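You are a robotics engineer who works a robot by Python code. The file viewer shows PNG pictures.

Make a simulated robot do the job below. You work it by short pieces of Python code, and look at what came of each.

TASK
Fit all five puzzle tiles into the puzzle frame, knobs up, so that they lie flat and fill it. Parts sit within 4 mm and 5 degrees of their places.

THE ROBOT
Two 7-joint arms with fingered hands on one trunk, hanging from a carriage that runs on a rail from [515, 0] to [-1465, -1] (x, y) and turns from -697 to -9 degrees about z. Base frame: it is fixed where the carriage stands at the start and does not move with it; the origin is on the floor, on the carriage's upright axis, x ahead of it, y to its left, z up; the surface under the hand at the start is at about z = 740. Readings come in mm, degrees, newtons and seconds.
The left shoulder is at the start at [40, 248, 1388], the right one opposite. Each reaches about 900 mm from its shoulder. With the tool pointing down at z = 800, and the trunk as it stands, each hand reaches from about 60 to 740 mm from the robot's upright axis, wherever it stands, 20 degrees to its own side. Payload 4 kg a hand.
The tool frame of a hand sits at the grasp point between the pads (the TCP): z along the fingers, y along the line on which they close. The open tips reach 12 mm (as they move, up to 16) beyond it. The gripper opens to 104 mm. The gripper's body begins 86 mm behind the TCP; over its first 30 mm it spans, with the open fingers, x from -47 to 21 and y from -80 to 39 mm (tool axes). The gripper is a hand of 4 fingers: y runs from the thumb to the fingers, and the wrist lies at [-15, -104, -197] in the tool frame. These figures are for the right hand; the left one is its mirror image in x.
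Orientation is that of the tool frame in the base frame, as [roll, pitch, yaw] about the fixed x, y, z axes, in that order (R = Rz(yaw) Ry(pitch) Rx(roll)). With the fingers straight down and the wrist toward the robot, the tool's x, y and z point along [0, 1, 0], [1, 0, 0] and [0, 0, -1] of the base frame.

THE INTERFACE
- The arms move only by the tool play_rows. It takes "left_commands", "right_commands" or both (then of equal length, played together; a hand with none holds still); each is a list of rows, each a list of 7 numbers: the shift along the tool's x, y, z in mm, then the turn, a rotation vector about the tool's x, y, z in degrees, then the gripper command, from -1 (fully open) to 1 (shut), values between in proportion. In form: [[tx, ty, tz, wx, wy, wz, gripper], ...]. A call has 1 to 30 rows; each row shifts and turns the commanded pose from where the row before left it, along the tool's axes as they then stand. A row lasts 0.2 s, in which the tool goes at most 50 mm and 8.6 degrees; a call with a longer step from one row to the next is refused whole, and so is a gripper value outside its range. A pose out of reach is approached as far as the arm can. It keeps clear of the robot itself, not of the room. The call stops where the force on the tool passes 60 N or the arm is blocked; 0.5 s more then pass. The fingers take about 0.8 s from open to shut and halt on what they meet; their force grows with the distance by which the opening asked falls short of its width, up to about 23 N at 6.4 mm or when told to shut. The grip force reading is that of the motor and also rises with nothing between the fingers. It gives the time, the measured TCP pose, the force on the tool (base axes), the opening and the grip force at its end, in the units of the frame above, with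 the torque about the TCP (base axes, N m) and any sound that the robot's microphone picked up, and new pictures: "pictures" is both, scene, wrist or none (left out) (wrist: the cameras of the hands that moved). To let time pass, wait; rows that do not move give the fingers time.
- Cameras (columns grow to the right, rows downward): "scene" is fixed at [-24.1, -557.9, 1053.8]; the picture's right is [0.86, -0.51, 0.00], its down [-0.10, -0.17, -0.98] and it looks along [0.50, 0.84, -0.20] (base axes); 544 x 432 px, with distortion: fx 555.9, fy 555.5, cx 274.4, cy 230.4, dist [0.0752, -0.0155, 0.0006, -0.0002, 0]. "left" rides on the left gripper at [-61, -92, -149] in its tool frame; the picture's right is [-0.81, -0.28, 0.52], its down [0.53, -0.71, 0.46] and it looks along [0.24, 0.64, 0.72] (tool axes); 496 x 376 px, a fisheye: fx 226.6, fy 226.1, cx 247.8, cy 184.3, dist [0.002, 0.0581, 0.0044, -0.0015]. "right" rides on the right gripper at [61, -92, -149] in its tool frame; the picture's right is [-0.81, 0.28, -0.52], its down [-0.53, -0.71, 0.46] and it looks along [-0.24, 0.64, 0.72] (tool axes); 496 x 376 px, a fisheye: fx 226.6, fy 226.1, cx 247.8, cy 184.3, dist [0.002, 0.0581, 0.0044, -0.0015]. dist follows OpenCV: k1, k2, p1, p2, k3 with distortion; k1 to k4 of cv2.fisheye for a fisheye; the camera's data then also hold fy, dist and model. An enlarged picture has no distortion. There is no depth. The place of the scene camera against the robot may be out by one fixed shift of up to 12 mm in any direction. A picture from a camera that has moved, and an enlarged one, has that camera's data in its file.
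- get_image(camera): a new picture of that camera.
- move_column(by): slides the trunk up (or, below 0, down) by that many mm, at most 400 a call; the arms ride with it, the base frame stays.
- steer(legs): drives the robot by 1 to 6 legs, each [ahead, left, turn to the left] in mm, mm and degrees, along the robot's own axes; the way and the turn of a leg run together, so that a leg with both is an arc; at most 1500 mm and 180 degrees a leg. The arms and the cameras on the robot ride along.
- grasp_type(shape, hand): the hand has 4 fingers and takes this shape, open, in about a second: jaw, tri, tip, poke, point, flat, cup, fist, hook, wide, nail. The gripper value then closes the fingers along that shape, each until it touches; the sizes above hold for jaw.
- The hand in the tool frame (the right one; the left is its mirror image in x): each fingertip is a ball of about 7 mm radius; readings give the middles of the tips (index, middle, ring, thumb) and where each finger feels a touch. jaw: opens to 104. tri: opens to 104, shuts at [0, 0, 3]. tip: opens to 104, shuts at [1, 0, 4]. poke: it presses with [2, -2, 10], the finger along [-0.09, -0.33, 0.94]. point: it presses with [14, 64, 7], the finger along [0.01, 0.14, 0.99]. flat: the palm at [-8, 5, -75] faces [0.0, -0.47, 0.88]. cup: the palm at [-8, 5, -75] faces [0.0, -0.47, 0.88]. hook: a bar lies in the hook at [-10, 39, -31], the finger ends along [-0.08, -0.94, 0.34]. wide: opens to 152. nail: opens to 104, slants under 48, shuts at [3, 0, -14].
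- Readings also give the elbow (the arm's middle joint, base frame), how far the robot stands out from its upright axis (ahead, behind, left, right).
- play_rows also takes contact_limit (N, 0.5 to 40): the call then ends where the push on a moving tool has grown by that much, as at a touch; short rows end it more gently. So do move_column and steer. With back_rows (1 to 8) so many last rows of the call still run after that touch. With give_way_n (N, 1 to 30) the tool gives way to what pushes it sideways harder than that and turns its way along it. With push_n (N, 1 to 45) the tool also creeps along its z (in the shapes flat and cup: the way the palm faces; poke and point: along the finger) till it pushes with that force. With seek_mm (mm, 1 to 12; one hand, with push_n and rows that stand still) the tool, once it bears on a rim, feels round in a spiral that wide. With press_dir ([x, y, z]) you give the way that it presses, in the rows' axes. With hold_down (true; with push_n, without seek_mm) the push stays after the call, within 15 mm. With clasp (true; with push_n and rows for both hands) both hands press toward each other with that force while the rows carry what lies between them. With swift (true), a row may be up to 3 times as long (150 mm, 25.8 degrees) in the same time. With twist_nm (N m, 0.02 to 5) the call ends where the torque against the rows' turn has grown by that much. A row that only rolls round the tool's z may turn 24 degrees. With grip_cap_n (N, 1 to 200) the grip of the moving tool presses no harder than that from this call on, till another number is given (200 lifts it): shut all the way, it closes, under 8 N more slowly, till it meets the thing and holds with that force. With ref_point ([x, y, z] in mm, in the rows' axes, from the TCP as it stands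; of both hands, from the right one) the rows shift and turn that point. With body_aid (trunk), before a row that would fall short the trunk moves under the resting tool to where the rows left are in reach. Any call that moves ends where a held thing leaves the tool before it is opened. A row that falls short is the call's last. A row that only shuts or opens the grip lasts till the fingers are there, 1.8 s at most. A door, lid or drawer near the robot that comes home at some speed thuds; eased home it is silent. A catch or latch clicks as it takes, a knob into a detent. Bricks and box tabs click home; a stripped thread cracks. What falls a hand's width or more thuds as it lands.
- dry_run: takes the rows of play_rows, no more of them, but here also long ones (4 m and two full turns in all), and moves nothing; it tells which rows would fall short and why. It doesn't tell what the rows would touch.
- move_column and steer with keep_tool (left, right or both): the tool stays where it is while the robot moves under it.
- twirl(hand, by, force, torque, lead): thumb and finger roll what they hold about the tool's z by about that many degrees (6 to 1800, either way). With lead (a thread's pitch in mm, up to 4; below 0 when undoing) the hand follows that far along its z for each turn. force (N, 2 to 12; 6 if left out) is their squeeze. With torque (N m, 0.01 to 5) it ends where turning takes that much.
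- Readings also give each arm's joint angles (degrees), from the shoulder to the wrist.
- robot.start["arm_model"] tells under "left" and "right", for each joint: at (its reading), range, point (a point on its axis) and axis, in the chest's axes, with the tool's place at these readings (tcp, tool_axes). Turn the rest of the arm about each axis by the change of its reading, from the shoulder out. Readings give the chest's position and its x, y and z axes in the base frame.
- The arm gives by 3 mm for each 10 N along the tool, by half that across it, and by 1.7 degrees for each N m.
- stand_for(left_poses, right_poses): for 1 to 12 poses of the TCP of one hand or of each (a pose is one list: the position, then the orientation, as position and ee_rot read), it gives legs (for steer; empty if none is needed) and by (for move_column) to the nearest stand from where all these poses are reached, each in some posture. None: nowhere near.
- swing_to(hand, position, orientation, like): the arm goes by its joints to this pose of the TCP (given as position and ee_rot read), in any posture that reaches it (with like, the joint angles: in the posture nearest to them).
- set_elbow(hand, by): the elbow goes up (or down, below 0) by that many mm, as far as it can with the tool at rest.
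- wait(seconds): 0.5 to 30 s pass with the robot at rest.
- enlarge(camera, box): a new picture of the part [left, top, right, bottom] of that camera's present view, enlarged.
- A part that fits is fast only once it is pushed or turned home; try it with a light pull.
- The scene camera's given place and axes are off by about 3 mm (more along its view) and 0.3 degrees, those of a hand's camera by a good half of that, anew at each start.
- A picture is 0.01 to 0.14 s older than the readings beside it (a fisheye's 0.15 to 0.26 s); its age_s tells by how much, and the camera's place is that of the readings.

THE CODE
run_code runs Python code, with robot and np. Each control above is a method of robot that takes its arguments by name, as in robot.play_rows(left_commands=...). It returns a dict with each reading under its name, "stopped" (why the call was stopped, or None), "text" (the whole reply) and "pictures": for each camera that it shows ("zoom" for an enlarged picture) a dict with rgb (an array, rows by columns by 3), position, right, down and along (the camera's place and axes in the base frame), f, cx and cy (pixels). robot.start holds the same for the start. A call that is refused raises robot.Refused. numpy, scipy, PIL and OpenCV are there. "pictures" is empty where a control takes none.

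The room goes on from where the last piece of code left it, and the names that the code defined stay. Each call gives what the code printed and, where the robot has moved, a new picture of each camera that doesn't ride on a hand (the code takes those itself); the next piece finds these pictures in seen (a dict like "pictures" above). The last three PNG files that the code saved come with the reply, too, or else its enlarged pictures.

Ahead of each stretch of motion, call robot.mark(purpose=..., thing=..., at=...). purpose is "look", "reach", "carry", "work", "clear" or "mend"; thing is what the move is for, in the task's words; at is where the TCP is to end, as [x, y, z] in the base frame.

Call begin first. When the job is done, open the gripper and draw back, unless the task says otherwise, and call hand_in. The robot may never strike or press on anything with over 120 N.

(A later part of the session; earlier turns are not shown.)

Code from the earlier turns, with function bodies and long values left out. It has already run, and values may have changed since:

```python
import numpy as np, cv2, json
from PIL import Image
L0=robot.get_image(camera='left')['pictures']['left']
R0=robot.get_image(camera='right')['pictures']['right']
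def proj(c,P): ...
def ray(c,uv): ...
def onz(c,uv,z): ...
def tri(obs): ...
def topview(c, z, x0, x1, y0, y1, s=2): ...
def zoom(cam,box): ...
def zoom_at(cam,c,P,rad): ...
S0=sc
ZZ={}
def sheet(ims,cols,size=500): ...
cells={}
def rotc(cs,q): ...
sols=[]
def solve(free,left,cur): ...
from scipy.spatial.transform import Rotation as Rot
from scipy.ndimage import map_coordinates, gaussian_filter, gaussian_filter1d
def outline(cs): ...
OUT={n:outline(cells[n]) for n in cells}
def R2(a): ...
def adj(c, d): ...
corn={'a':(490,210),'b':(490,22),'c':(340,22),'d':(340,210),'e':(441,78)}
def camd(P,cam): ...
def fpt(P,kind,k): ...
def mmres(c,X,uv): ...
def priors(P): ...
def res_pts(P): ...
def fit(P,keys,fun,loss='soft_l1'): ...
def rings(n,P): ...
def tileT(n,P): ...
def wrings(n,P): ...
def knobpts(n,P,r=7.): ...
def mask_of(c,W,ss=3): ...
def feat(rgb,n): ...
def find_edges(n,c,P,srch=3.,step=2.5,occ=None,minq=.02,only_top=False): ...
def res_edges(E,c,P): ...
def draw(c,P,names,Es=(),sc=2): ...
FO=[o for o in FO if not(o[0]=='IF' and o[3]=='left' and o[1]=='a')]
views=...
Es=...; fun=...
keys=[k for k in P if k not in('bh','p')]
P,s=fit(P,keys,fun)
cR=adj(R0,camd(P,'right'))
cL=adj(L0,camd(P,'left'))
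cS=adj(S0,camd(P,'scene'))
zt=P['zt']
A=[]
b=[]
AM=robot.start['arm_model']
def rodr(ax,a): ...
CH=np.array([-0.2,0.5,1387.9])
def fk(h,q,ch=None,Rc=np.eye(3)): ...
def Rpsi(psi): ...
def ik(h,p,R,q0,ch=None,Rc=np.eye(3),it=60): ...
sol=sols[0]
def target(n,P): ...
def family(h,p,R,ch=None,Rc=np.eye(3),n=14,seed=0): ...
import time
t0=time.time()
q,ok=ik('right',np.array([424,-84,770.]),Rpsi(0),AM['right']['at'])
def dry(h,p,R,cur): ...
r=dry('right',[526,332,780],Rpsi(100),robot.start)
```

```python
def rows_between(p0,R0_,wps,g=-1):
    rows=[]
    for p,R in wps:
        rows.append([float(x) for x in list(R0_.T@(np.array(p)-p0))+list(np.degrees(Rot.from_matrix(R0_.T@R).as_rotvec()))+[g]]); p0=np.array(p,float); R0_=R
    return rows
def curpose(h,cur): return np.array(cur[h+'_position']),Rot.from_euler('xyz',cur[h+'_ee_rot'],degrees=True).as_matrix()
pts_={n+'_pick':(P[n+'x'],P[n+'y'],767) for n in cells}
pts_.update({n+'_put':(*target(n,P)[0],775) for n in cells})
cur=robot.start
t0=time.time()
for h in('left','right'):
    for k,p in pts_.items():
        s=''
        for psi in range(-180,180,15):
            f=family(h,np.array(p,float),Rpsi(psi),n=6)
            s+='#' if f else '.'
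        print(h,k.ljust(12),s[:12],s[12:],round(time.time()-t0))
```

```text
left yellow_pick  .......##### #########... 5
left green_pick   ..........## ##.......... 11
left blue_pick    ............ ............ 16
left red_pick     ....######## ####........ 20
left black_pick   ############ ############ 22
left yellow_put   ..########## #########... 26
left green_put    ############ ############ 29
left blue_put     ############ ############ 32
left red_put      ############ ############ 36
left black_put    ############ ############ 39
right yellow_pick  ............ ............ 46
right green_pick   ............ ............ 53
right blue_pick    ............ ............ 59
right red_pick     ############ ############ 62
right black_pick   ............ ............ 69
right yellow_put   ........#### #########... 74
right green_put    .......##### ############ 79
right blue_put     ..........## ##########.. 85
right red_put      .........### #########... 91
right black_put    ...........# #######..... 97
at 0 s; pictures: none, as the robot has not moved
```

```python
def unit(v): return v/np.linalg.norm(v)
def dec3(R,a1,a2,a3):
    # R = rot(a1,t1) rot(a2,t2) rot(a3,t3)
    v=R@a3; A=a1@a3-(a1@a2)*(a2@a3); B=a1@np.cross(a2,a3); C=a1@v-(a1@a2)*(a2@a3); r=np.hypot(A,B)
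    if abs(C)>r: return []
    out=[]
    for s in(1,-1):
        t2=np.arctan2(B,A)+s*np.arccos(C/r); u=rodr(a2,t2)@a3
        t1=np.arctan2(a1@np.cross(u,v),u@v-(a1@u)*(a1@v))
        R3=(rodr(a1,t1)@rodr(a2,t2)).T@R; t3=Rot.from_matrix(R3).as_rotvec()@a3
        out.append(np.degrees([t1,t2,t3]))
    return out
def wrap(a): return (np.array(a)+180)%360-180
def aik(h,p,R,ch,Rc=np.eye(3),phis=np.arange(-100,181,10)):
    m=AM[h]; pt=np.array(m['point']); ax=np.array([unit(np.array(a)) for a in m['axis']]); at=np.array(m['at']); lo,hi=np.array(m['range']).T
    p=Rc.T@(np.array(p,float)-ch); R=Rc.T@R; Rt0=np.array(m['tool_axes']).T; Rall=R@Rt0.T
    S=pt[1]; W=p+Rall@(pt[5]-m['tcp']); D=np.linalg.norm(W-S)
    a=ax[3]; u=pt[5]-pt[3]; w=pt[3]-S
    A=u@w-(a@u)*(a@w); B=w@np.cross(a,u); C=(D*D-u@u-w@w)/2-(a@u)*(a@w); r=np.hypot(A,B)
    if abs(C)>r: return []
    t4=[np.degrees(np.arctan2(B,A)+s*np.arccos(C/r)) for s in(1,-1)]; q4=max(wrap(at[3]+np.array(t4)))
    if not lo[3]<=q4<=hi[3]: return []
    R4=rodr(a,np.radians(q4-at[3])); W0=w+R4@u
    e1=unit(W0); e2=unit(w-e1*(w@e1)); F0=np.array([e1,e2,np.cross(e1,e2)]).T
    n=unit(W-S); dn=unit(np.array([0,0,-1.])+n*n[2]); sd=np.cross(n,dn)*(1 if h=='left' else -1)
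    out=[]
    for ph in phis:
        f2=dn*np.cos(np.radians(ph))+sd*np.sin(np.radians(ph)); R3=np.array([n,f2,np.cross(n,f2)]).T@F0.T
        for t in dec3(R3,*ax[:3]):
            qa=wrap(at[:3]+t)
            if (qa<lo[:3]).any() or (qa>hi[:3]).any(): continue
            for t2 in dec3((R3@R4).T@Rall,*ax[4:]):
                qb=wrap(at[4:]+t2)
                if (qb<lo[4:]).any() or (qb>hi[4:]).any(): continue
                out.append((ph,np.r_[qa,q4,qb],Rc@(S+R3@w)+ch,Rc@W+ch))
    return out
for o in aik('left',[440,155,775],Rpsi(-100),CH+[0,0,-150]): print(o[0],o[1].round(),o[2].round(),np.round(fk('left',o[1],CH+[0,0,-150])[0]))
# door handle: ray on planes y=const
for uv in((60,127),(0,127),(47,90),(75,180),(100,60),(130,200),(141,200)):
    d=ray(cS,uv); print(uv,[np.round(cS['position']+d*(y-cS['position'][1])/d[1]) for y in(390,449)])
zc=zoom('left',[300,0,496,160])
Image.fromarray(zoom('left',[100,250,400,376])['rgb']).resize((992,992)).save('door.png')
zc2=zoom('right',[230,150,496,376]); Image.fromarray(zc2['rgb']).resize((992,992)).save('card2.png')
c_=adj(zc,camd(P,'left'))
for uv in((196,401),(145,243)):
    d=ray(c_,uv); print('card edge',np.round(c_['position']+d*(-177.5-c_['position'][1])/d[1]))
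```

```text
-20 [  11.  -15.   14.   94. -161.  114.   76.] [132. 173. 934.] [440. 155. 775.]
-20 [  11.  -15.   14.   94.   19. -114. -104.] [132. 173. 934.] [440. 155. 775.]
-10 [  10.   -7.    7.   94. -151.  111.   83.] [126. 211. 926.] [440. 155. 775.]
-10 [  10.   -7.    7.   94.   29. -111.  -97.] [126. 211. 926.] [440. 155. 775.]
0 [   9.    0.    1.   94. -142.  107.   89.] [124. 250. 923.] [440. 155. 775.]
0 [   9.    0.    1.   94.   38. -107.  -91.] [124. 250. 923.] [440. 155. 775.]
10 [  10.    8.   -6.   94. -133.  102.   95.] [125. 289. 926.] [440. 155. 775.]
10 [  10.    8.   -6.   94.   47. -102.  -85.] [125. 289. 926.] [440. 155. 775.]
20 [  11.   15.  -13.   94. -126.   97.   99.] [129. 327. 934.] [440. 155. 775.]
20 [ 11.  15. -13.  94.  55. -97. -81.] [129. 327. 934.] [440. 155. 775.]
30 [  13.   22.  -20.   94. -118.   91.  103.] [138. 363. 949.] [440. 155. 775.]
30 [ 13.  22. -20.  94.  62. -91. -77.] [138. 363. 949.] [440. 155. 775.]
40 [  17.   29.  -28.   94. -111.   84.  106.] [149. 395. 968.] [440. 155. 775.]
40 [ 17.  29. -28.  94.  69. -84. -74.] [149. 395. 968.] [440. 155. 775.]
50 [  21.   36.  -37.   94. -104.   78.  108.] [163. 423. 991.] [440. 155. 775.]
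50 [ 21.  36. -37.  94.  76. -78. -72.] [163. 423. 991.] [440. 155. 775.]
60 [ 28.  41. -48.  94. -98.  71. 109.] [ 179.  446. 1019.] [440. 155. 775.]
60 [ 28.  41. -48.  94.  82. -71. -71.] [ 179.  446. 1019.] [440. 155. 775.]
70 [ 36.  46. -60.  94. -91.  64. 110.] [ 198.  462. 1049.] [440. 155. 775.]
70 [ 36.  46. -60.  94.  89. -64. -70.] [ 198.  462. 1049.] [440. 155. 775.]
80 [ 47.  49. -74.  94. -83.  57. 109.] [ 217.  473. 1081.] [440. 155. 775.]
80 [ 47.  49. -74.  94.  97. -57. -71.] [ 217.  473. 1081.] [440. 155. 775.]
90 [ 58.  50. -89.  94. -75.  50. 108.] [ 238.  476. 1114.] [440. 155. 775.]
90 [ 58.  50. -89.  94. 105. -50. -72.] [ 238.  476. 1114.] [440. 155. 775.]
100 [  69.   49. -105.   94.  -66.   43.  105.] [ 258.  473. 1148.] [440. 155. 775.]
100 [  69.   49. -105.   94.  114.  -43.  -75.] [ 258.  473. 1148.] [440. 155. 775.]
110 [  80.   46. -119.   94.  -55.   37.   99.] [ 278.  464. 1180.] [440. 155. 775.]
110 [  80.   46. -119.   94.  125.  -37.  -81.] [ 278.  464. 1180.] [440. 155. 775.]
120 [  88.   42. -131.   94.  -41.   32.   91.] [ 297.  447. 1210.] [440. 155. 775.]
120 [  88.   42. -131.   94.  139.  -32.  -89.] [ 297.  447. 1210.] [440. 155. 775.]
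130 [  95.   36. -142.   94.  -23.   28.   79.] [ 314.  425. 1238.] [440. 155. 775.]
130 [  95.   36. -142.   94.  157.  -28. -101.] [ 314.  425. 1238.] [440. 155. 775.]
(60, 127) [array([ 144.,  390., 1023.]), array([ 155.,  449., 1022.])]
(0, 127) [array([  61.,  390., 1023.]), array([  66.,  449., 1022.])]
(47, 90) [array([ 130.,  390., 1078.]), array([ 140.,  449., 1081.])]
(75, 180) [array([160., 390., 939.]), array([171., 449., 932.])]
(100, 60) [array([ 212.,  390., 1127.]), array([ 227.,  449., 1132.])]
(130, 200) [array([246., 390., 900.]), array([264., 449., 891.])]
(141, 200) [array([265., 390., 898.]), array([284., 449., 889.])]
card edge [ 552. -178.  742.]
card edge [ 669. -178.  951.]
at 0 s; pictures: door.png, card2.png
```

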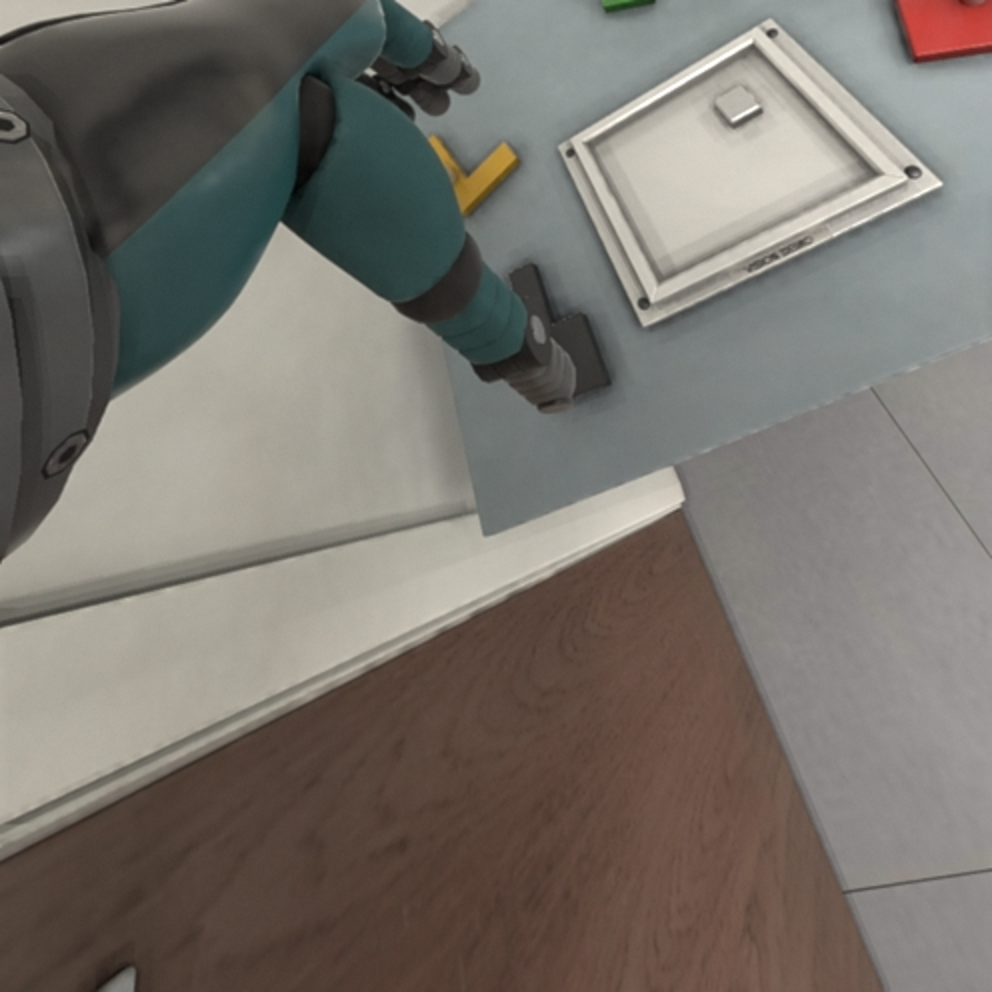

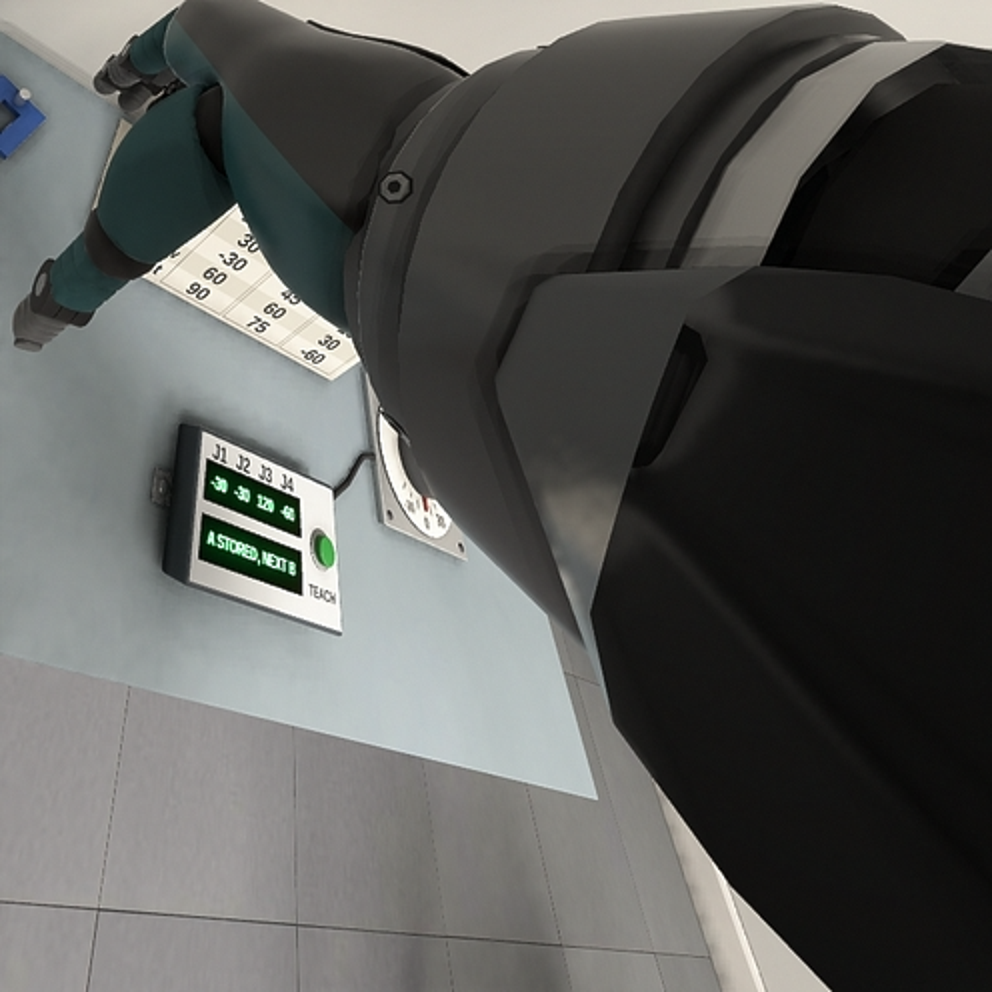

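```python
zd=adj(zoom('left',[100,250,400,376]),camd(P,'left'))
print('door bottom',onz(zd,(683/2,512/2),0),onz(zd,(885/2,990/2),0),'frame foot',onz(zd,(683/2,498/2),0),onz(zd,(675/2,468/2),0))
print('plate corner?',tri([(zd,(131/2,967/2)),(cS,(75,181))]))
def margin(h,o):
    lo,hi=np.array(AM[h]['range']).T; q=o[1]; m=np.minimum(q-lo,hi-q); m[3]=min(q[3]-20,hi[3]-q[3]+10); return m.min()
def best(h,p,psi,ch,Rc=np.eye(3)):
    f=[o for o in aik(h,p,Rpsi(psi),ch,Rc,phis=np.arange(-10,91,10)) if o[1][5]<0 and (h=='right' or o[2][1]<335) and o[3][1]<375]
    return max([margin(h,o) for o in f]) if f else None
psis=list(range(-165,181,15))
for dz in(-100,-220):
    print('dz',dz,' '*11,''.join(f'{p:5d}' for p in psis))
    for h in('left','right'):
        for k,p in pts_.items():
            b=[best(h,p,psi,CH+[0,0,dz]) for psi in psis]
            print(h.ljust(5),k.ljust(12),''.join('    .' if x is None else f'{x:5.0f}' for x in b))
```

```text
door bottom [207.17409322 452.48515663   0.        ] [-243.01396121  454.16932013    0.        ] frame foot [224.33324691 442.51357981   0.        ] [266.3633354  434.02308199   0.        ]
plate corner? (array([172.86770792, 455.50033213, 929.73836839]), [0.355560866386879, 0.3555608663868937])
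dz -100              -165 -150 -135 -120 -105  -90  -75  -60  -45  -30  -15    0   15   30   45   60   75   90  105  120  135  150  165  180
left  yellow_pick      .    .    .    .    .    .    .    .    .    .   31   31   38   38   38   33   27   22   16   12    7    6    5   -1
left  green_pick       .    .    .    .    .    .    9   26   35   41   42   42   38   33   26   11    .    .    .    .    .    .    .    .
left  blue_pick        .    .    .    .    .    .    .    .    3   14   16   13   -2    .    .    .    .    .    .    .    .    .    .    .
left  red_pick        10   19   26   32   36   40   42   43   42   40   36   32   27   21   16   12    7    2    .    .    .    .    .    .
left  black_pick       .    .    .    .    .    .    .    .    .   29   30   32   32   31   34   31   25   18   11    3    .    .    .    .
left  yellow_put      33   40   35   32   35   41   37   38   39   40   40   39   36   29   23   19   12    6    2    .    7   16   22   27
left  green_put        9   10   18   20   28   37   34   35   37   38   38   39   36   30   23   16    7    0    3   12   19   23   27   33
left  blue_put         .    .    6   13   21   29   31   31   33   35   34   34   34   34   27   22   13    5    .    .    .    .    .    .
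left  red_put         32   19   20   23   25   33   38   39   40   33   34   35   39   32   24   20   13    8    1    .    7   16   21   26
left  black_put        5    6   12   14   21   29   37   39   39   32   34   35   35   34   27   21   14    9    2    .    5   14   20    5
right yellow_pick      .    .    .    .    .    .    .    .    .    .    .    .    .    .    .    .    .    .    .    .    .    .    .    .
right green_pick       .    .    .    .    .    .    .    .    .    .    .    9   15   15    7    .    .    .    .    .    .    .    .    .
right blue_pick        .    .    .    .    .    .    .    .    .   13   23   28   29   26   19   -0    .    .    .    .    .    .    .    .
right red_pick        23   18    9    0    1    6   12   20   24   31   38   47   47   47   49   53   58   63   60   55   49   42   34   28
right black_pick       .    .    .    .    .    .    .    .    .    .    .    .    .    3    7    9    9    7    2    .    .    .    .    .
right yellow_put       .    .    .    .    5    9   12   16   20   25   30   37   42   45   47   48   47   44   41   36   30   24   17    6
right green_put       14   10    8    6    .    2    7   12   15   19   25   31   40   43   46   47   47   46   43   39   35   29   24   19
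right blue_put         .    .    .    .    .    .    .    0    6   11   16   21   26   30   33   34   34   33   30   26   21   14    7    .
right red_put          .    .    .    .    .    .    1    7   13   18   24   28   33   36   38   39   39   36   33   27   21   12    .    .
right black_put        .    .    .    .    .    .    .    .    1    8   14   19   24   27   30   31   30   28   23   17    7    .    .    .
dz -220              -165 -150 -135 -120 -105  -90  -75  -60  -45  -30  -15    0   15   30   45   60   75   90  105  120  135  150  165  180
left  yellow_pick      .    .    .    .    .    .    .    .    .    .   33   33   32   32   27   23   15   12    4    .    .    .    .    .
left  green_pick       .    .    .    .    6   26   38   40   42   42   41   39   39   38   31   25   20    8    .    .    .    .    .    .
left  blue_pick        .    .    .    .    .    .   13   27   34   34   32   29   24   17    7    .    .    .    .    .    .    .    .    .
left  red_pick        22   28   34   39   43   41   43   40   43   43   38   31   24   17   12    9    6    1    .    3    6    8   12   17
left  black_pick       .    .    .    .    .    .    .    .    .   20   17   15   14   14   16   19   14    5    .    .    .    .    .    .
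left  yellow_put      28   12   14   15   23   23   30   35   37   35   34   28   23   17   13    8    6    .    .    5    7   10   15   21
left  green_put        .    .    .    7   14   16   24   26   23   21   21   22   24   19   10    5    .    .    5    7   11   15    .    .
left  blue_put         .    .    .    .    1    9   17   24   21   18   16   16   18   21   17    7    .    .    .    .    .    .    .    .
left  red_put          .    .    4    5   12   20   27   33   32   32   31   31   25   19   14    8    0    1    .    4    7   10    2    .
left  black_put        .    .    .    1    8   10   17   24   31   30   28   28   27   23   15   11    3    .    .    .    .    .    .    .
right yellow_pick      .    .    .    .    .    .    .    .    .    .    .    .    .    .    .    .    .    .    .    .    .    .    .    .
right green_pick       .    .    .    .    .    .    .    .    .    9   17   22   26   29   29   27   18    .    .    .    .    .    .    .
right blue_pick        .    .    .    .    .    .    .   15   23   30   35   39   42   44   43   35   23   -2    .    .    .    .    .    .
right red_pick        16   11    8    6    .    .    6    9   15   19   28   31   30   31   33   37   42   47   53   52   46   37   29   22
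right black_pick       .    .    .    .    .    .    .    .    .    .    .    .    1    6    9   12   13   12    9    5    .    .    .    .
right yellow_put      15   10    7    3    .    1    6    8   12   18   25   33   40   44   45   48   52   50   47   43   38   33   27   21
right green_put       20   15   11    7    5    .    .    5    8   12   18   25   35   36   36   38   41   46   48   44   40   35   30   24
right blue_put         4    .    .    .    .    .    .    2    4    9   14   19   26   31   34   37   38   37   35   31   27   21   16   10
right red_put          5    1    .    .    .    4    7    9   13   18   23   29   36   40   42   44   44   42   39   35   29   23   17   11
right black_put        .    .    .    .    .    .    .    2    7   12   17   22   27   30   33   35   35   33   30   26   20   13    4    .
at 0 s; pictures: 051_zoom.png
```

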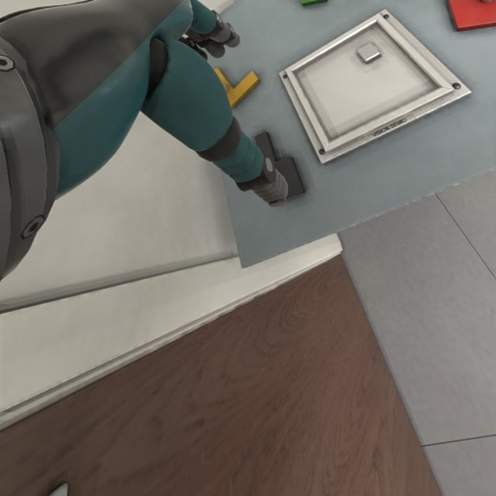

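```python
from scipy.interpolate import CubicSpline, PchipInterpolator
def gval(w): return float(np.clip(1-2*w/104,-1,1))
def psi_of(R): return float(np.degrees(np.arctan2(R[1,1],R[0,1])))
def path(wps,n=None,vmax=42,wmax=8.2,ramp=.22):
    """wps: rows of x,y,z,psi,grip. Smooth curve through them, eased in and out."""
    W=np.array(wps,float); d=np.maximum(np.linalg.norm(np.diff(W[:,:3],axis=0),axis=1)/vmax,np.abs(np.diff(W[:,3]))/wmax); d=np.maximum(d,.3)
    s=np.r_[0,np.cumsum(d)]; f=PchipInterpolator(s,W); ss=np.linspace(0,s[-1],400); Q=f(ss)
    c=np.r_[0,np.cumsum(np.maximum(np.maximum(np.linalg.norm(np.diff(Q[:,:3],axis=0),axis=1)/vmax,np.abs(np.diff(Q[:,3]))/wmax),1e-5))]
    N=n or 2
    while True:
        t=(np.arange(N)+.5); k=min(3.,N/2); v=np.minimum(1,np.minimum(t,N-t)/k); u=np.r_[0,np.cumsum(v)]; 
        if n or (c[-1]/u[-1]*v.max()<=1): break
        N+=1
    return f(np.interp(u[1:]/u[-1]*c[-1],c,ss))
def to_rows(p0,R0_,Q,tilt=None):
    rows=[]
    for i,q in enumerate(Q):
        R=Rpsi(q[3])
        if tilt is not None: R=Rot.from_rotvec(np.radians(tilt[i])).as_matrix()@R
        rows.append([round(float(x),3) for x in list(R0_.T@(q[:3]-p0))+list(np.degrees(Rot.from_matrix(R0_.T@R).as_rotvec()))+[q[4]]]); p0=q[:3]; R0_=R
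    return rows
def show(r,h):
    print('t',r['time_s'],'stopped',r['stopped'],'chest',r['chest position'])
    for k in r:
        if k.startswith(h): print('  ',k,r[k])
robot.mark(purpose='reach',thing='red puzzle tile',at=[P['redx'],P['redy'],768])
cur=robot.grasp_type(shape='tri',hand='right'); print(cur['text'])
p0,R0_=curpose('right',cur)
Q=path([[*p0,psi_of(R0_),-1],[P['redx'],P['redy'],805,20,gval(42)]])
rows=to_rows(p0,R0_,Q); print(len(rows),robot.dry_run(right_commands=rows)['text'])
Image.fromarray(zoom('scene',[330,0,510,160])['rgb']).save('a.png')
```

```text
time_s: 0.9
left_position: [335.7, 197.6, 993.5]
left_ee_rot: [179.9, 0.0, 90.0]
left_force: [0.1, -0.5, -0.7]
left_wrist_torque: [0.0, -0.04, 0.01]
left_width: 103.7
left_finger_force: 0.1
left_shape: jaw
left_fingertips: [[-5.9, 57.5, 3.4], [11.2, 58.3, 4.3], [28.2, 60.2, 0.8], [-0.1, -58.8, 2.6]]
left_joint angles: [-30.0, 14.3, -11.4, 142.6, -5.2, -75.0, 18.8]
left_elbow: [-93.4, 323.1, 1098.7]
right_position: [457.5, -43.2, 1020.4]
right_ee_rot: [180.0, 0.0, 89.9]
right_force: [-0.4, -0.6, -0.1]
right_wrist_torque: [-0.02, 0.01, 0.04]
right_width: 102.1
right_finger_force: 0.1
right_shape: tri
right_fingertips: [[8.2, 57.8, 2.8], [-8.7, 58.4, 3.4], [-25.0, -6.5, -49.9], [-0.8, -58.9, 2.7]]
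right_joint angles: [26.6, 24.1, -55.1, 117.6, 4.7, -91.8, 58.6]
right_elbow: [192.2, -358.2, 1122.3]
trunk travel left (down, up): [-510.0, 253.0]
robot x, y, heading: [-2.2, 1.9, -0.1]
stands out: [533.0, 167.0, 386.0, 433.0]
chest position: [-0.2, 0.5, 1387.9]
chest axes: [[1.0, 0.0, 0.0], [0.0, 1.0, 0.0], [0.0, 0.0, 1.0]]
9 every row is in reach
right fingertips at the last pose, as now bent (base frame): [[476.0, -57.0, 802.0], [483.0, -73.0, 801.0], [426.0, -110.0, 855.0], [369.0, -105.0, 803.0]]
at 1 s; pictures: scene, a.png
```

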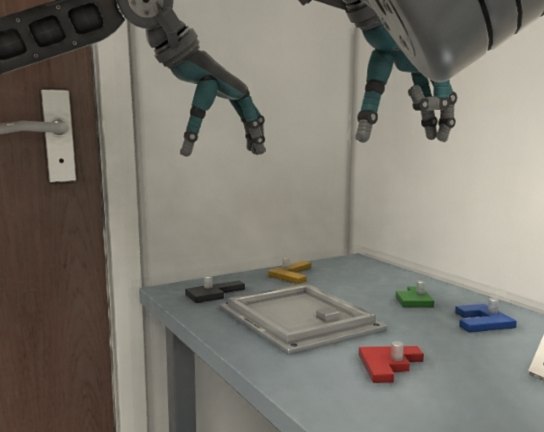

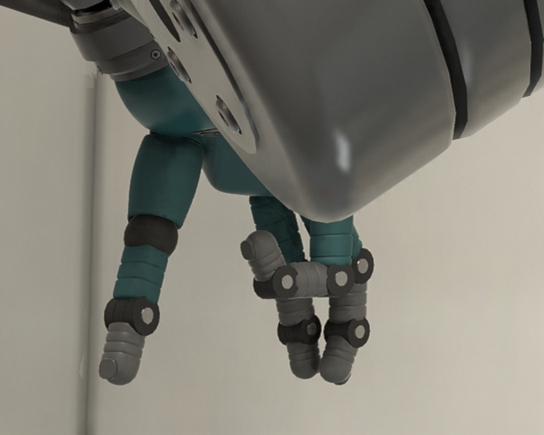

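```python
cur=robot.play_rows(right_commands=rows,pictures='wrist'); show(cur,'right')
CMD={'right':Q[-1].copy()}
def cam_now(cam):
    return robot.get_image(camera=cam)['pictures'][cam]
Rn=cam_now('right')
z1=zoom_at('right',Rn,(P['redx'],P['redy'],750),55); z2=zoom_at('scene',S0,(P['redx'],P['redy'],775),55)
Image.fromarray(sheet([Rn['rgb'],draw(adj(z1,camd(P,'right')),P,['red']),draw(adj(z2,camd(P,'scene')),P,['red'])],3,640)).save('a.png')
```

```text
t 3.2 stopped None chest [-0.2, 0.5, 1387.4]
   right_position [424.4, -85.6, 804.7]
   right_ee_rot [-179.8, 0.2, 110.0]
   right_force [-0.2, -0.9, 0.4]
   right_wrist_torque [-0.01, 0.03, -0.01]
   right_width 41.0
   right_finger_force 0.0
   right_shape tri
   right_fingertips [[8.5, 26.4, 3.2], [-8.6, 26.8, 3.0], [-24.5, -7.5, -55.9], [0.1, -25.3, 2.1]]
   right_joint angles [16.1, 33.2, -63.2, 96.7, 1.3, -48.2, 50.4]
   right_elbow [133.8, -404.1, 1113.8]
   right joints allow a turn about the tool's z of [110.0, -50.0]
at 3 s; pictures: scene, a.png
```

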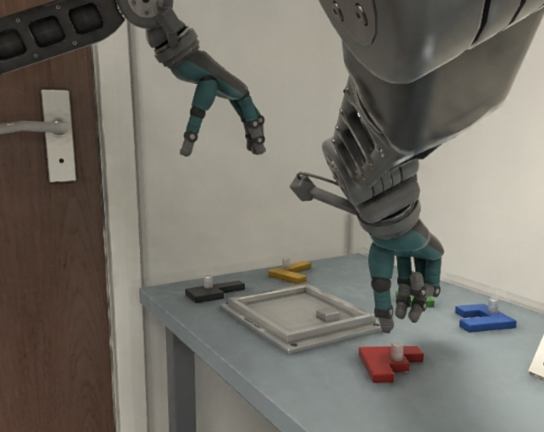

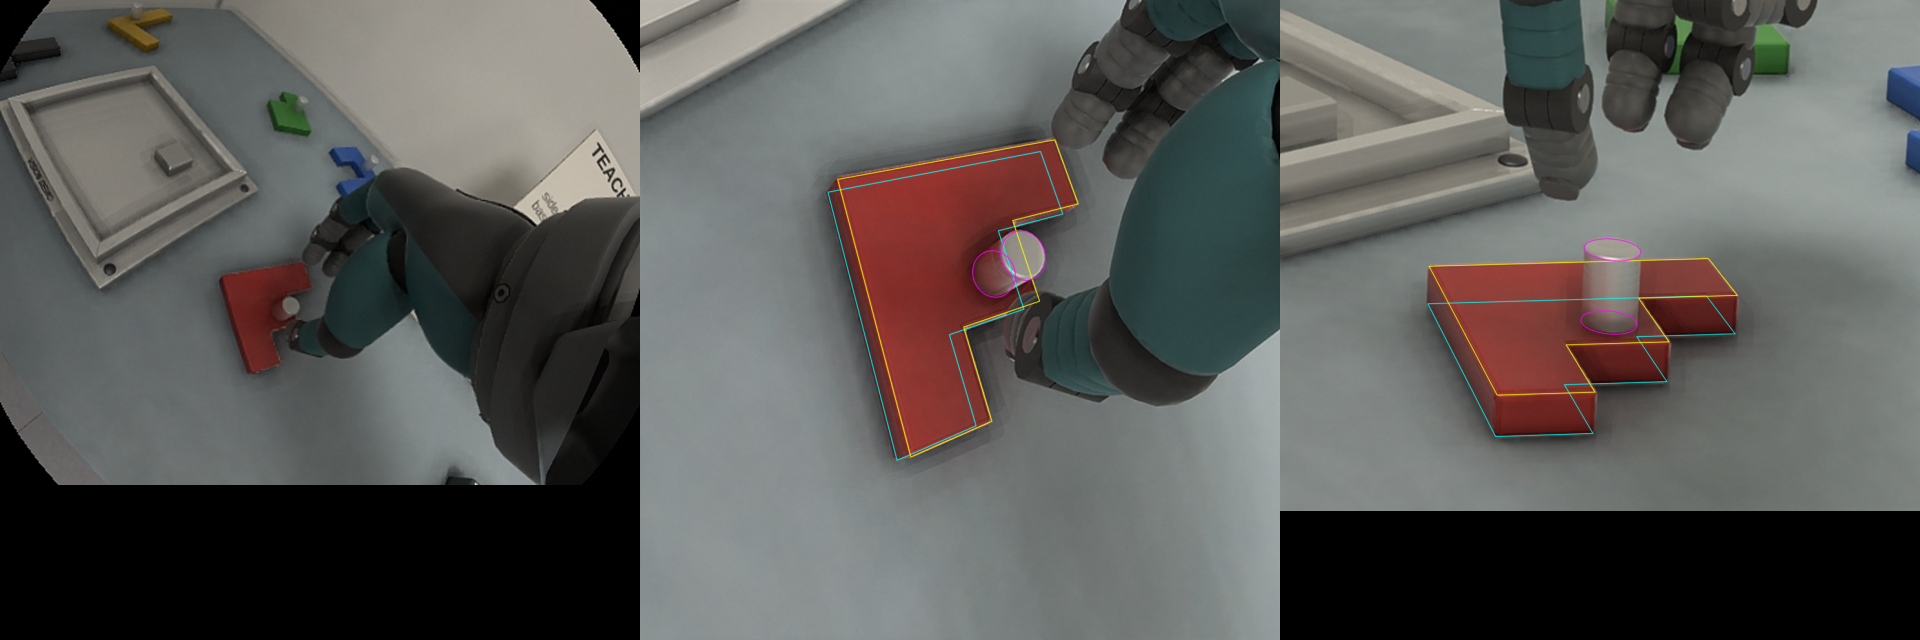

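```python
# frame plate as one more prism for the edge fit
_rings=rings; _tileT=tileT; _feat=feat; _knobpts=knobpts
P.update(px=82.5,py=103.,pb=.4)
def rings(n,P):
    if n!='frame': return _rings(n,P)
    V=np.array([[1,1],[-1,1],[-1,-1],[1,-1.]]); h=np.array([P['px'],P['py']]); t=P['zf']-P['zt']; b=P['pb']
    return np.array([np.c_[V*(h-i),np.full(4,z)] for i,z in((b,0),(0,b),(0,t-b),(b,t))])
def tileT(n,P):
    if n!='frame': return _tileT(n,P)
    return Rot.from_euler('z',P['fa'],degrees=True).as_matrix(),np.array([P['fx'],P['fy'],P['zt']])
def feat(rgb,n):
    if n!='frame': return _feat(rgb,n)
    return np.log(rgb[...,0].astype(float)+8)*.2
def knobpts(n,P,r=7.):
    if n!='frame': return _knobpts(n,P,r)
    return np.array([fpt(P,k,c) for k in('WO','WB') for c in 'abcd'])
def find_screw(c,P,k):
    X=fpt(P,'SC',k); a=np.linspace(0,2*np.pi,36,endpoint=False); ring=X+np.c_[4*np.cos(a),4*np.sin(a),0*a]
    U=proj(c,ring); H,W=c['rgb'].shape[:2]
    if U.min()<12 or U[:,0].max()>W-12 or U[:,1].max()>H-12: return None
    g=c['rgb'].astype(float).mean(-1); m=np.zeros((H,W),np.uint8); cv2.fillConvexPoly(m,proj(c,X+np.c_[6.3*np.cos(a),6.3*np.sin(a),0*a]).astype(np.int32),1)
    lo,hi=np.percentile(g[m>0],[10,85]); b=((g<lo*.6+hi*.4)&(m>0)).astype(np.uint8)
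    cs,_=cv2.findContours(b,cv2.RETR_EXTERNAL,cv2.CHAIN_APPROX_NONE)
    if not cs: return None
    h=cv2.convexHull(max(cs,key=cv2.contourArea)); M=cv2.moments(h)
    if M['m00']<5: return None
    return (M['m10']/M['m00'],M['m01']/M['m00']), M['m00']/cv2.contourArea(U.astype(np.float32))
ZA={}
for n,(x,y) in corn.items():
    if n!='e': ZA[n]=zoom_at('right',Rn,(x,y,745),32)
for n in('green','yellow','blue'): ZA[n]=zoom_at('right',Rn,(P[n+'x']-10,P[n+'y'],750),55)
ZA['red']=z1
for k in 'abcd': print(k,find_screw(adj(ZA[k],camd(P,'right')),P,k),proj(adj(ZA[k],camd(P,'right')),fpt(P,'SC',k)))
Image.fromarray(sheet([draw(adj(c,camd(P,'right')),P,['frame','green','yellow','blue','red'],[find_edges('frame',adj(c,camd(P,'right')),P,2.5)]) for c in ZA.values()],4,496)).save('a.png')
def simulate(h,q0,poses,ch):
    q=np.array(q0,float); out=[]
    for p,R in poses:
        q,ok=ik(h,p,R,q,ch); out.append(q.copy())
    return np.array(out)
Qf=path([[*p0,0,-1],[P['redx'],P['redy'],805,20,0]],n=40)
qs=simulate('right',robot.start['right_joint angles'],[(q[:3],Rpsi(q[3])) for q in Qf],CH); print(qs[-1].round(1),fk('right',qs[-1])[2][3])
for pp,ps in((p0,0),(Qf[-1,:3],20)):
    for o in aik('right',pp,Rpsi(ps),CH,phis=range(15,56,5)):
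        if o[1][5]<0: print(o[0],o[1].round(1),o[2].round())
```

```text
a ((240.8378531073446, 282.92118644067796), 1.0602637600340385) [248.06731162 291.78897838]
b ((238.27912288716308, 296.417389980204), 1.2952871075652757) [238.11179074 296.07511454]
c ((337.37791666666664, 237.38979166666664), 1.2385640642760776) [338.58193114 237.20129672]
d ((132.30676328502415, 404.7367149758454), 0.37872236958518185) [146.57881145 405.03894846]
[ 17.   33.5 -64.3  96.4   1.5 -47.8  51.3] [ 135.90971279 -403.88995727 1118.41665286]
15 [ 10.2   9.3 -38.7 117.5  -9.8 -90.8  38.5] [ 120. -281. 1074.]
20 [ 13.1  12.7 -41.6 117.5  -6.9 -91.4  42.6] [ 135. -299. 1080.]
25 [ 16.2  15.9 -44.7 117.5  -3.9 -91.8  46.7] [ 149. -316. 1089.]
30 [ 19.5  19.  -48.1 117.5  -0.9 -92.   50.8] [ 164. -332. 1099.]
35 [ 23.2  21.8 -51.7 117.5   2.  -91.9  54.9] [ 179. -346. 1110.]
40 [ 27.   24.4 -55.6 117.5   5.  -91.7  59. ] [ 194. -359. 1123.]
45 [ 31.2  26.8 -59.7 117.5   8.  -91.2  63.1] [ 209. -370. 1138.]
50 [ 35.6  28.9 -64.1 117.5  10.8 -90.6  67.2] [ 224. -380. 1154.]
55 [ 40.2  30.6 -68.8 117.5  13.7 -89.7  71.2] [ 238. -388. 1171.]
15 [ -5.6  14.5 -31.3  96.4  -0.3 -48.1  16.2] [  35. -314. 1069.]
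20 [ -3.4  17.8 -35.1  96.4  -0.  -48.1  21.1] [  46. -330. 1073.]
25 [ -0.9  20.9 -39.1  96.4   0.2 -48.1  25.9] [  59. -345. 1077.]
30 [  1.9  23.8 -43.3  96.4   0.5 -48.1  30.7] [  72. -359. 1083.]
35 [  4.9  26.5 -47.8  96.4   0.7 -48.   35.5] [  86. -372. 1090.]
40 [  8.3  28.9 -52.5  96.4   1.  -48.   40.4] [ 101. -383. 1098.]
45 [ 11.9  31.1 -57.6  96.4   1.2 -47.9  45.2] [ 116. -393. 1106.]
50 [ 15.9  33.1 -62.8  96.4   1.5 -47.8  50.1] [ 132. -402. 1116.]
55 [ 20.1  34.7 -68.4  96.4   1.7 -47.7  54.9] [ 148. -409. 1126.]
at 3 s; pictures: a.png
```

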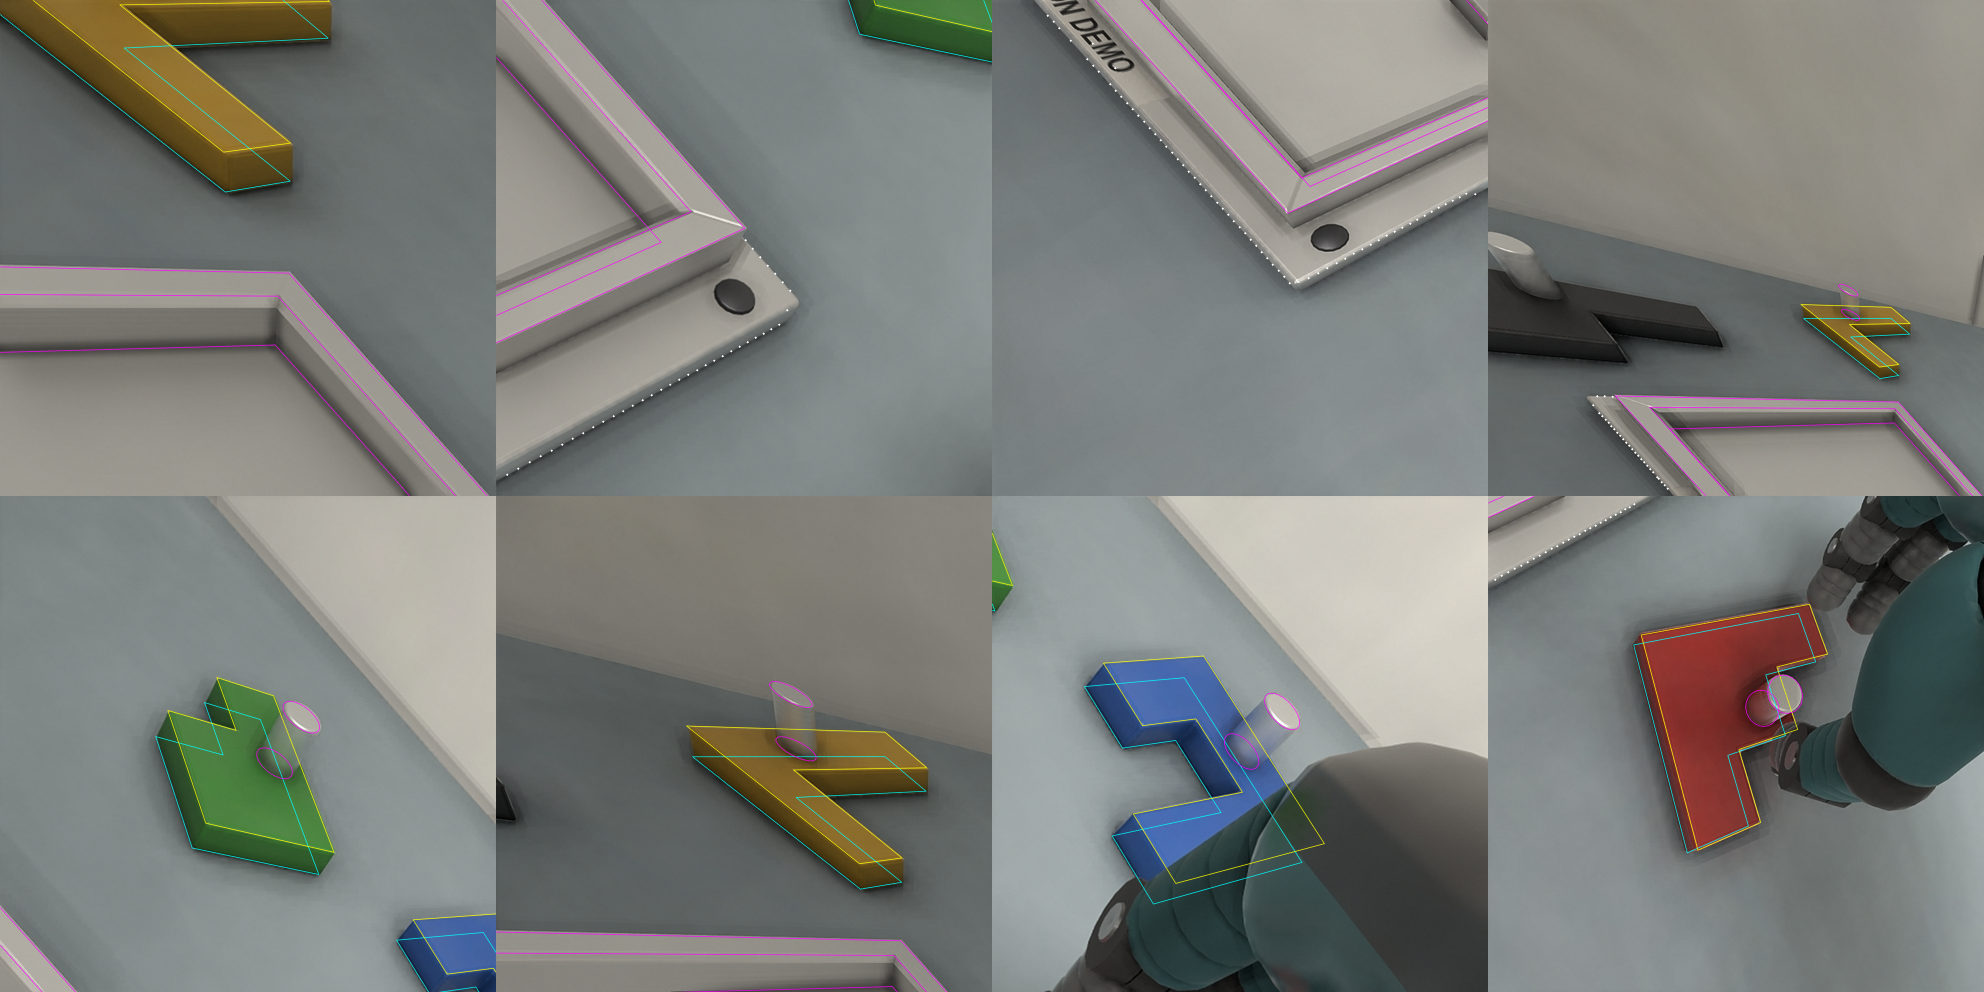

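```python
def meas(h):
    p,R=curpose(h,cur); return p,R
def go(h,wps,n=None,extra=None,dry=False,pictures='none',vmax=42,wmax=8.2,**kw):
    """from the measured pose through wps (x,y,z,psi,grip)"""
    global cur
    p,R=meas(h); ps=psi_of(R); ref=CMD[h][3]; ps=ref+float(wrap(ps-ref))
    Q=path([[*p,ps,CMD[h][4]]]+[list(w) for w in wps],n=n,vmax=vmax,wmax=wmax)
    rows=to_rows(p,R,Q)+(extra or [])
    if dry: return Q,rows
    cur=robot.play_rows(**{h+'_commands':rows},pictures=pictures,**kw)
    CMD[h]=Q[-1].copy(); CMD[h][4]=rows[-1][6]
    show(cur,h); return Q,rows
def grasp_xy(n,psi,off=1.5): return np.array([P[n+'x'],P[n+'y']])-off*np.array([np.cos(np.radians(psi)),np.sin(np.radians(psi))])
gx=grasp_xy('red',20)
go('right',[[*gx,767.5,20,gval(34)]],n=4,extra=[[0,0,0,0,0,0,1]]);
z1=zoom_at('right',cam_now('right'),(P['redx'],P['redy'],750),55); z2=zoom_at('scene',S0,(P['redx'],P['redy'],755),45)
Image.fromarray(sheet([draw(adj(z1,camd(P,'right')),P,['red']),draw(adj(z2,camd(P,'scene')),P,['red'])],2,900)).save('a.png')
```

```text
t 6.2 stopped None chest [-0.3, 0.0, 1386.0]
   right_position [422.5, -85.3, 766.7]
   right_ee_rot [179.7, -0.1, 109.9]
   right_force [0.0, 0.1, 0.0]
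   right_wrist_torque [-0.01, -0.03, 0.01]
   right_width 7.6
   right_finger_force 14.6
   right_shape tri
   right_fingertips [[9.8, 8.7, 3.2], [-8.5, 13.2, 4.0], [-24.7, -7.2, -58.2], [0.3, -8.0, 1.9]]
   right_touch [[4.0, 5.8, 3.0], [-5.7, 8.7, 4.0], None, [-0.7, -3.4, 1.6]]
   right_joint angles [15.5, 30.7, -64.4, 89.5, -1.9, -42.7, 52.7]
   right_elbow [128.3, -391.5, 1110.7]
   right joints allow a turn about the tool's z of [100.0, -40.0]
at 6 s; pictures: scene, a.png
```

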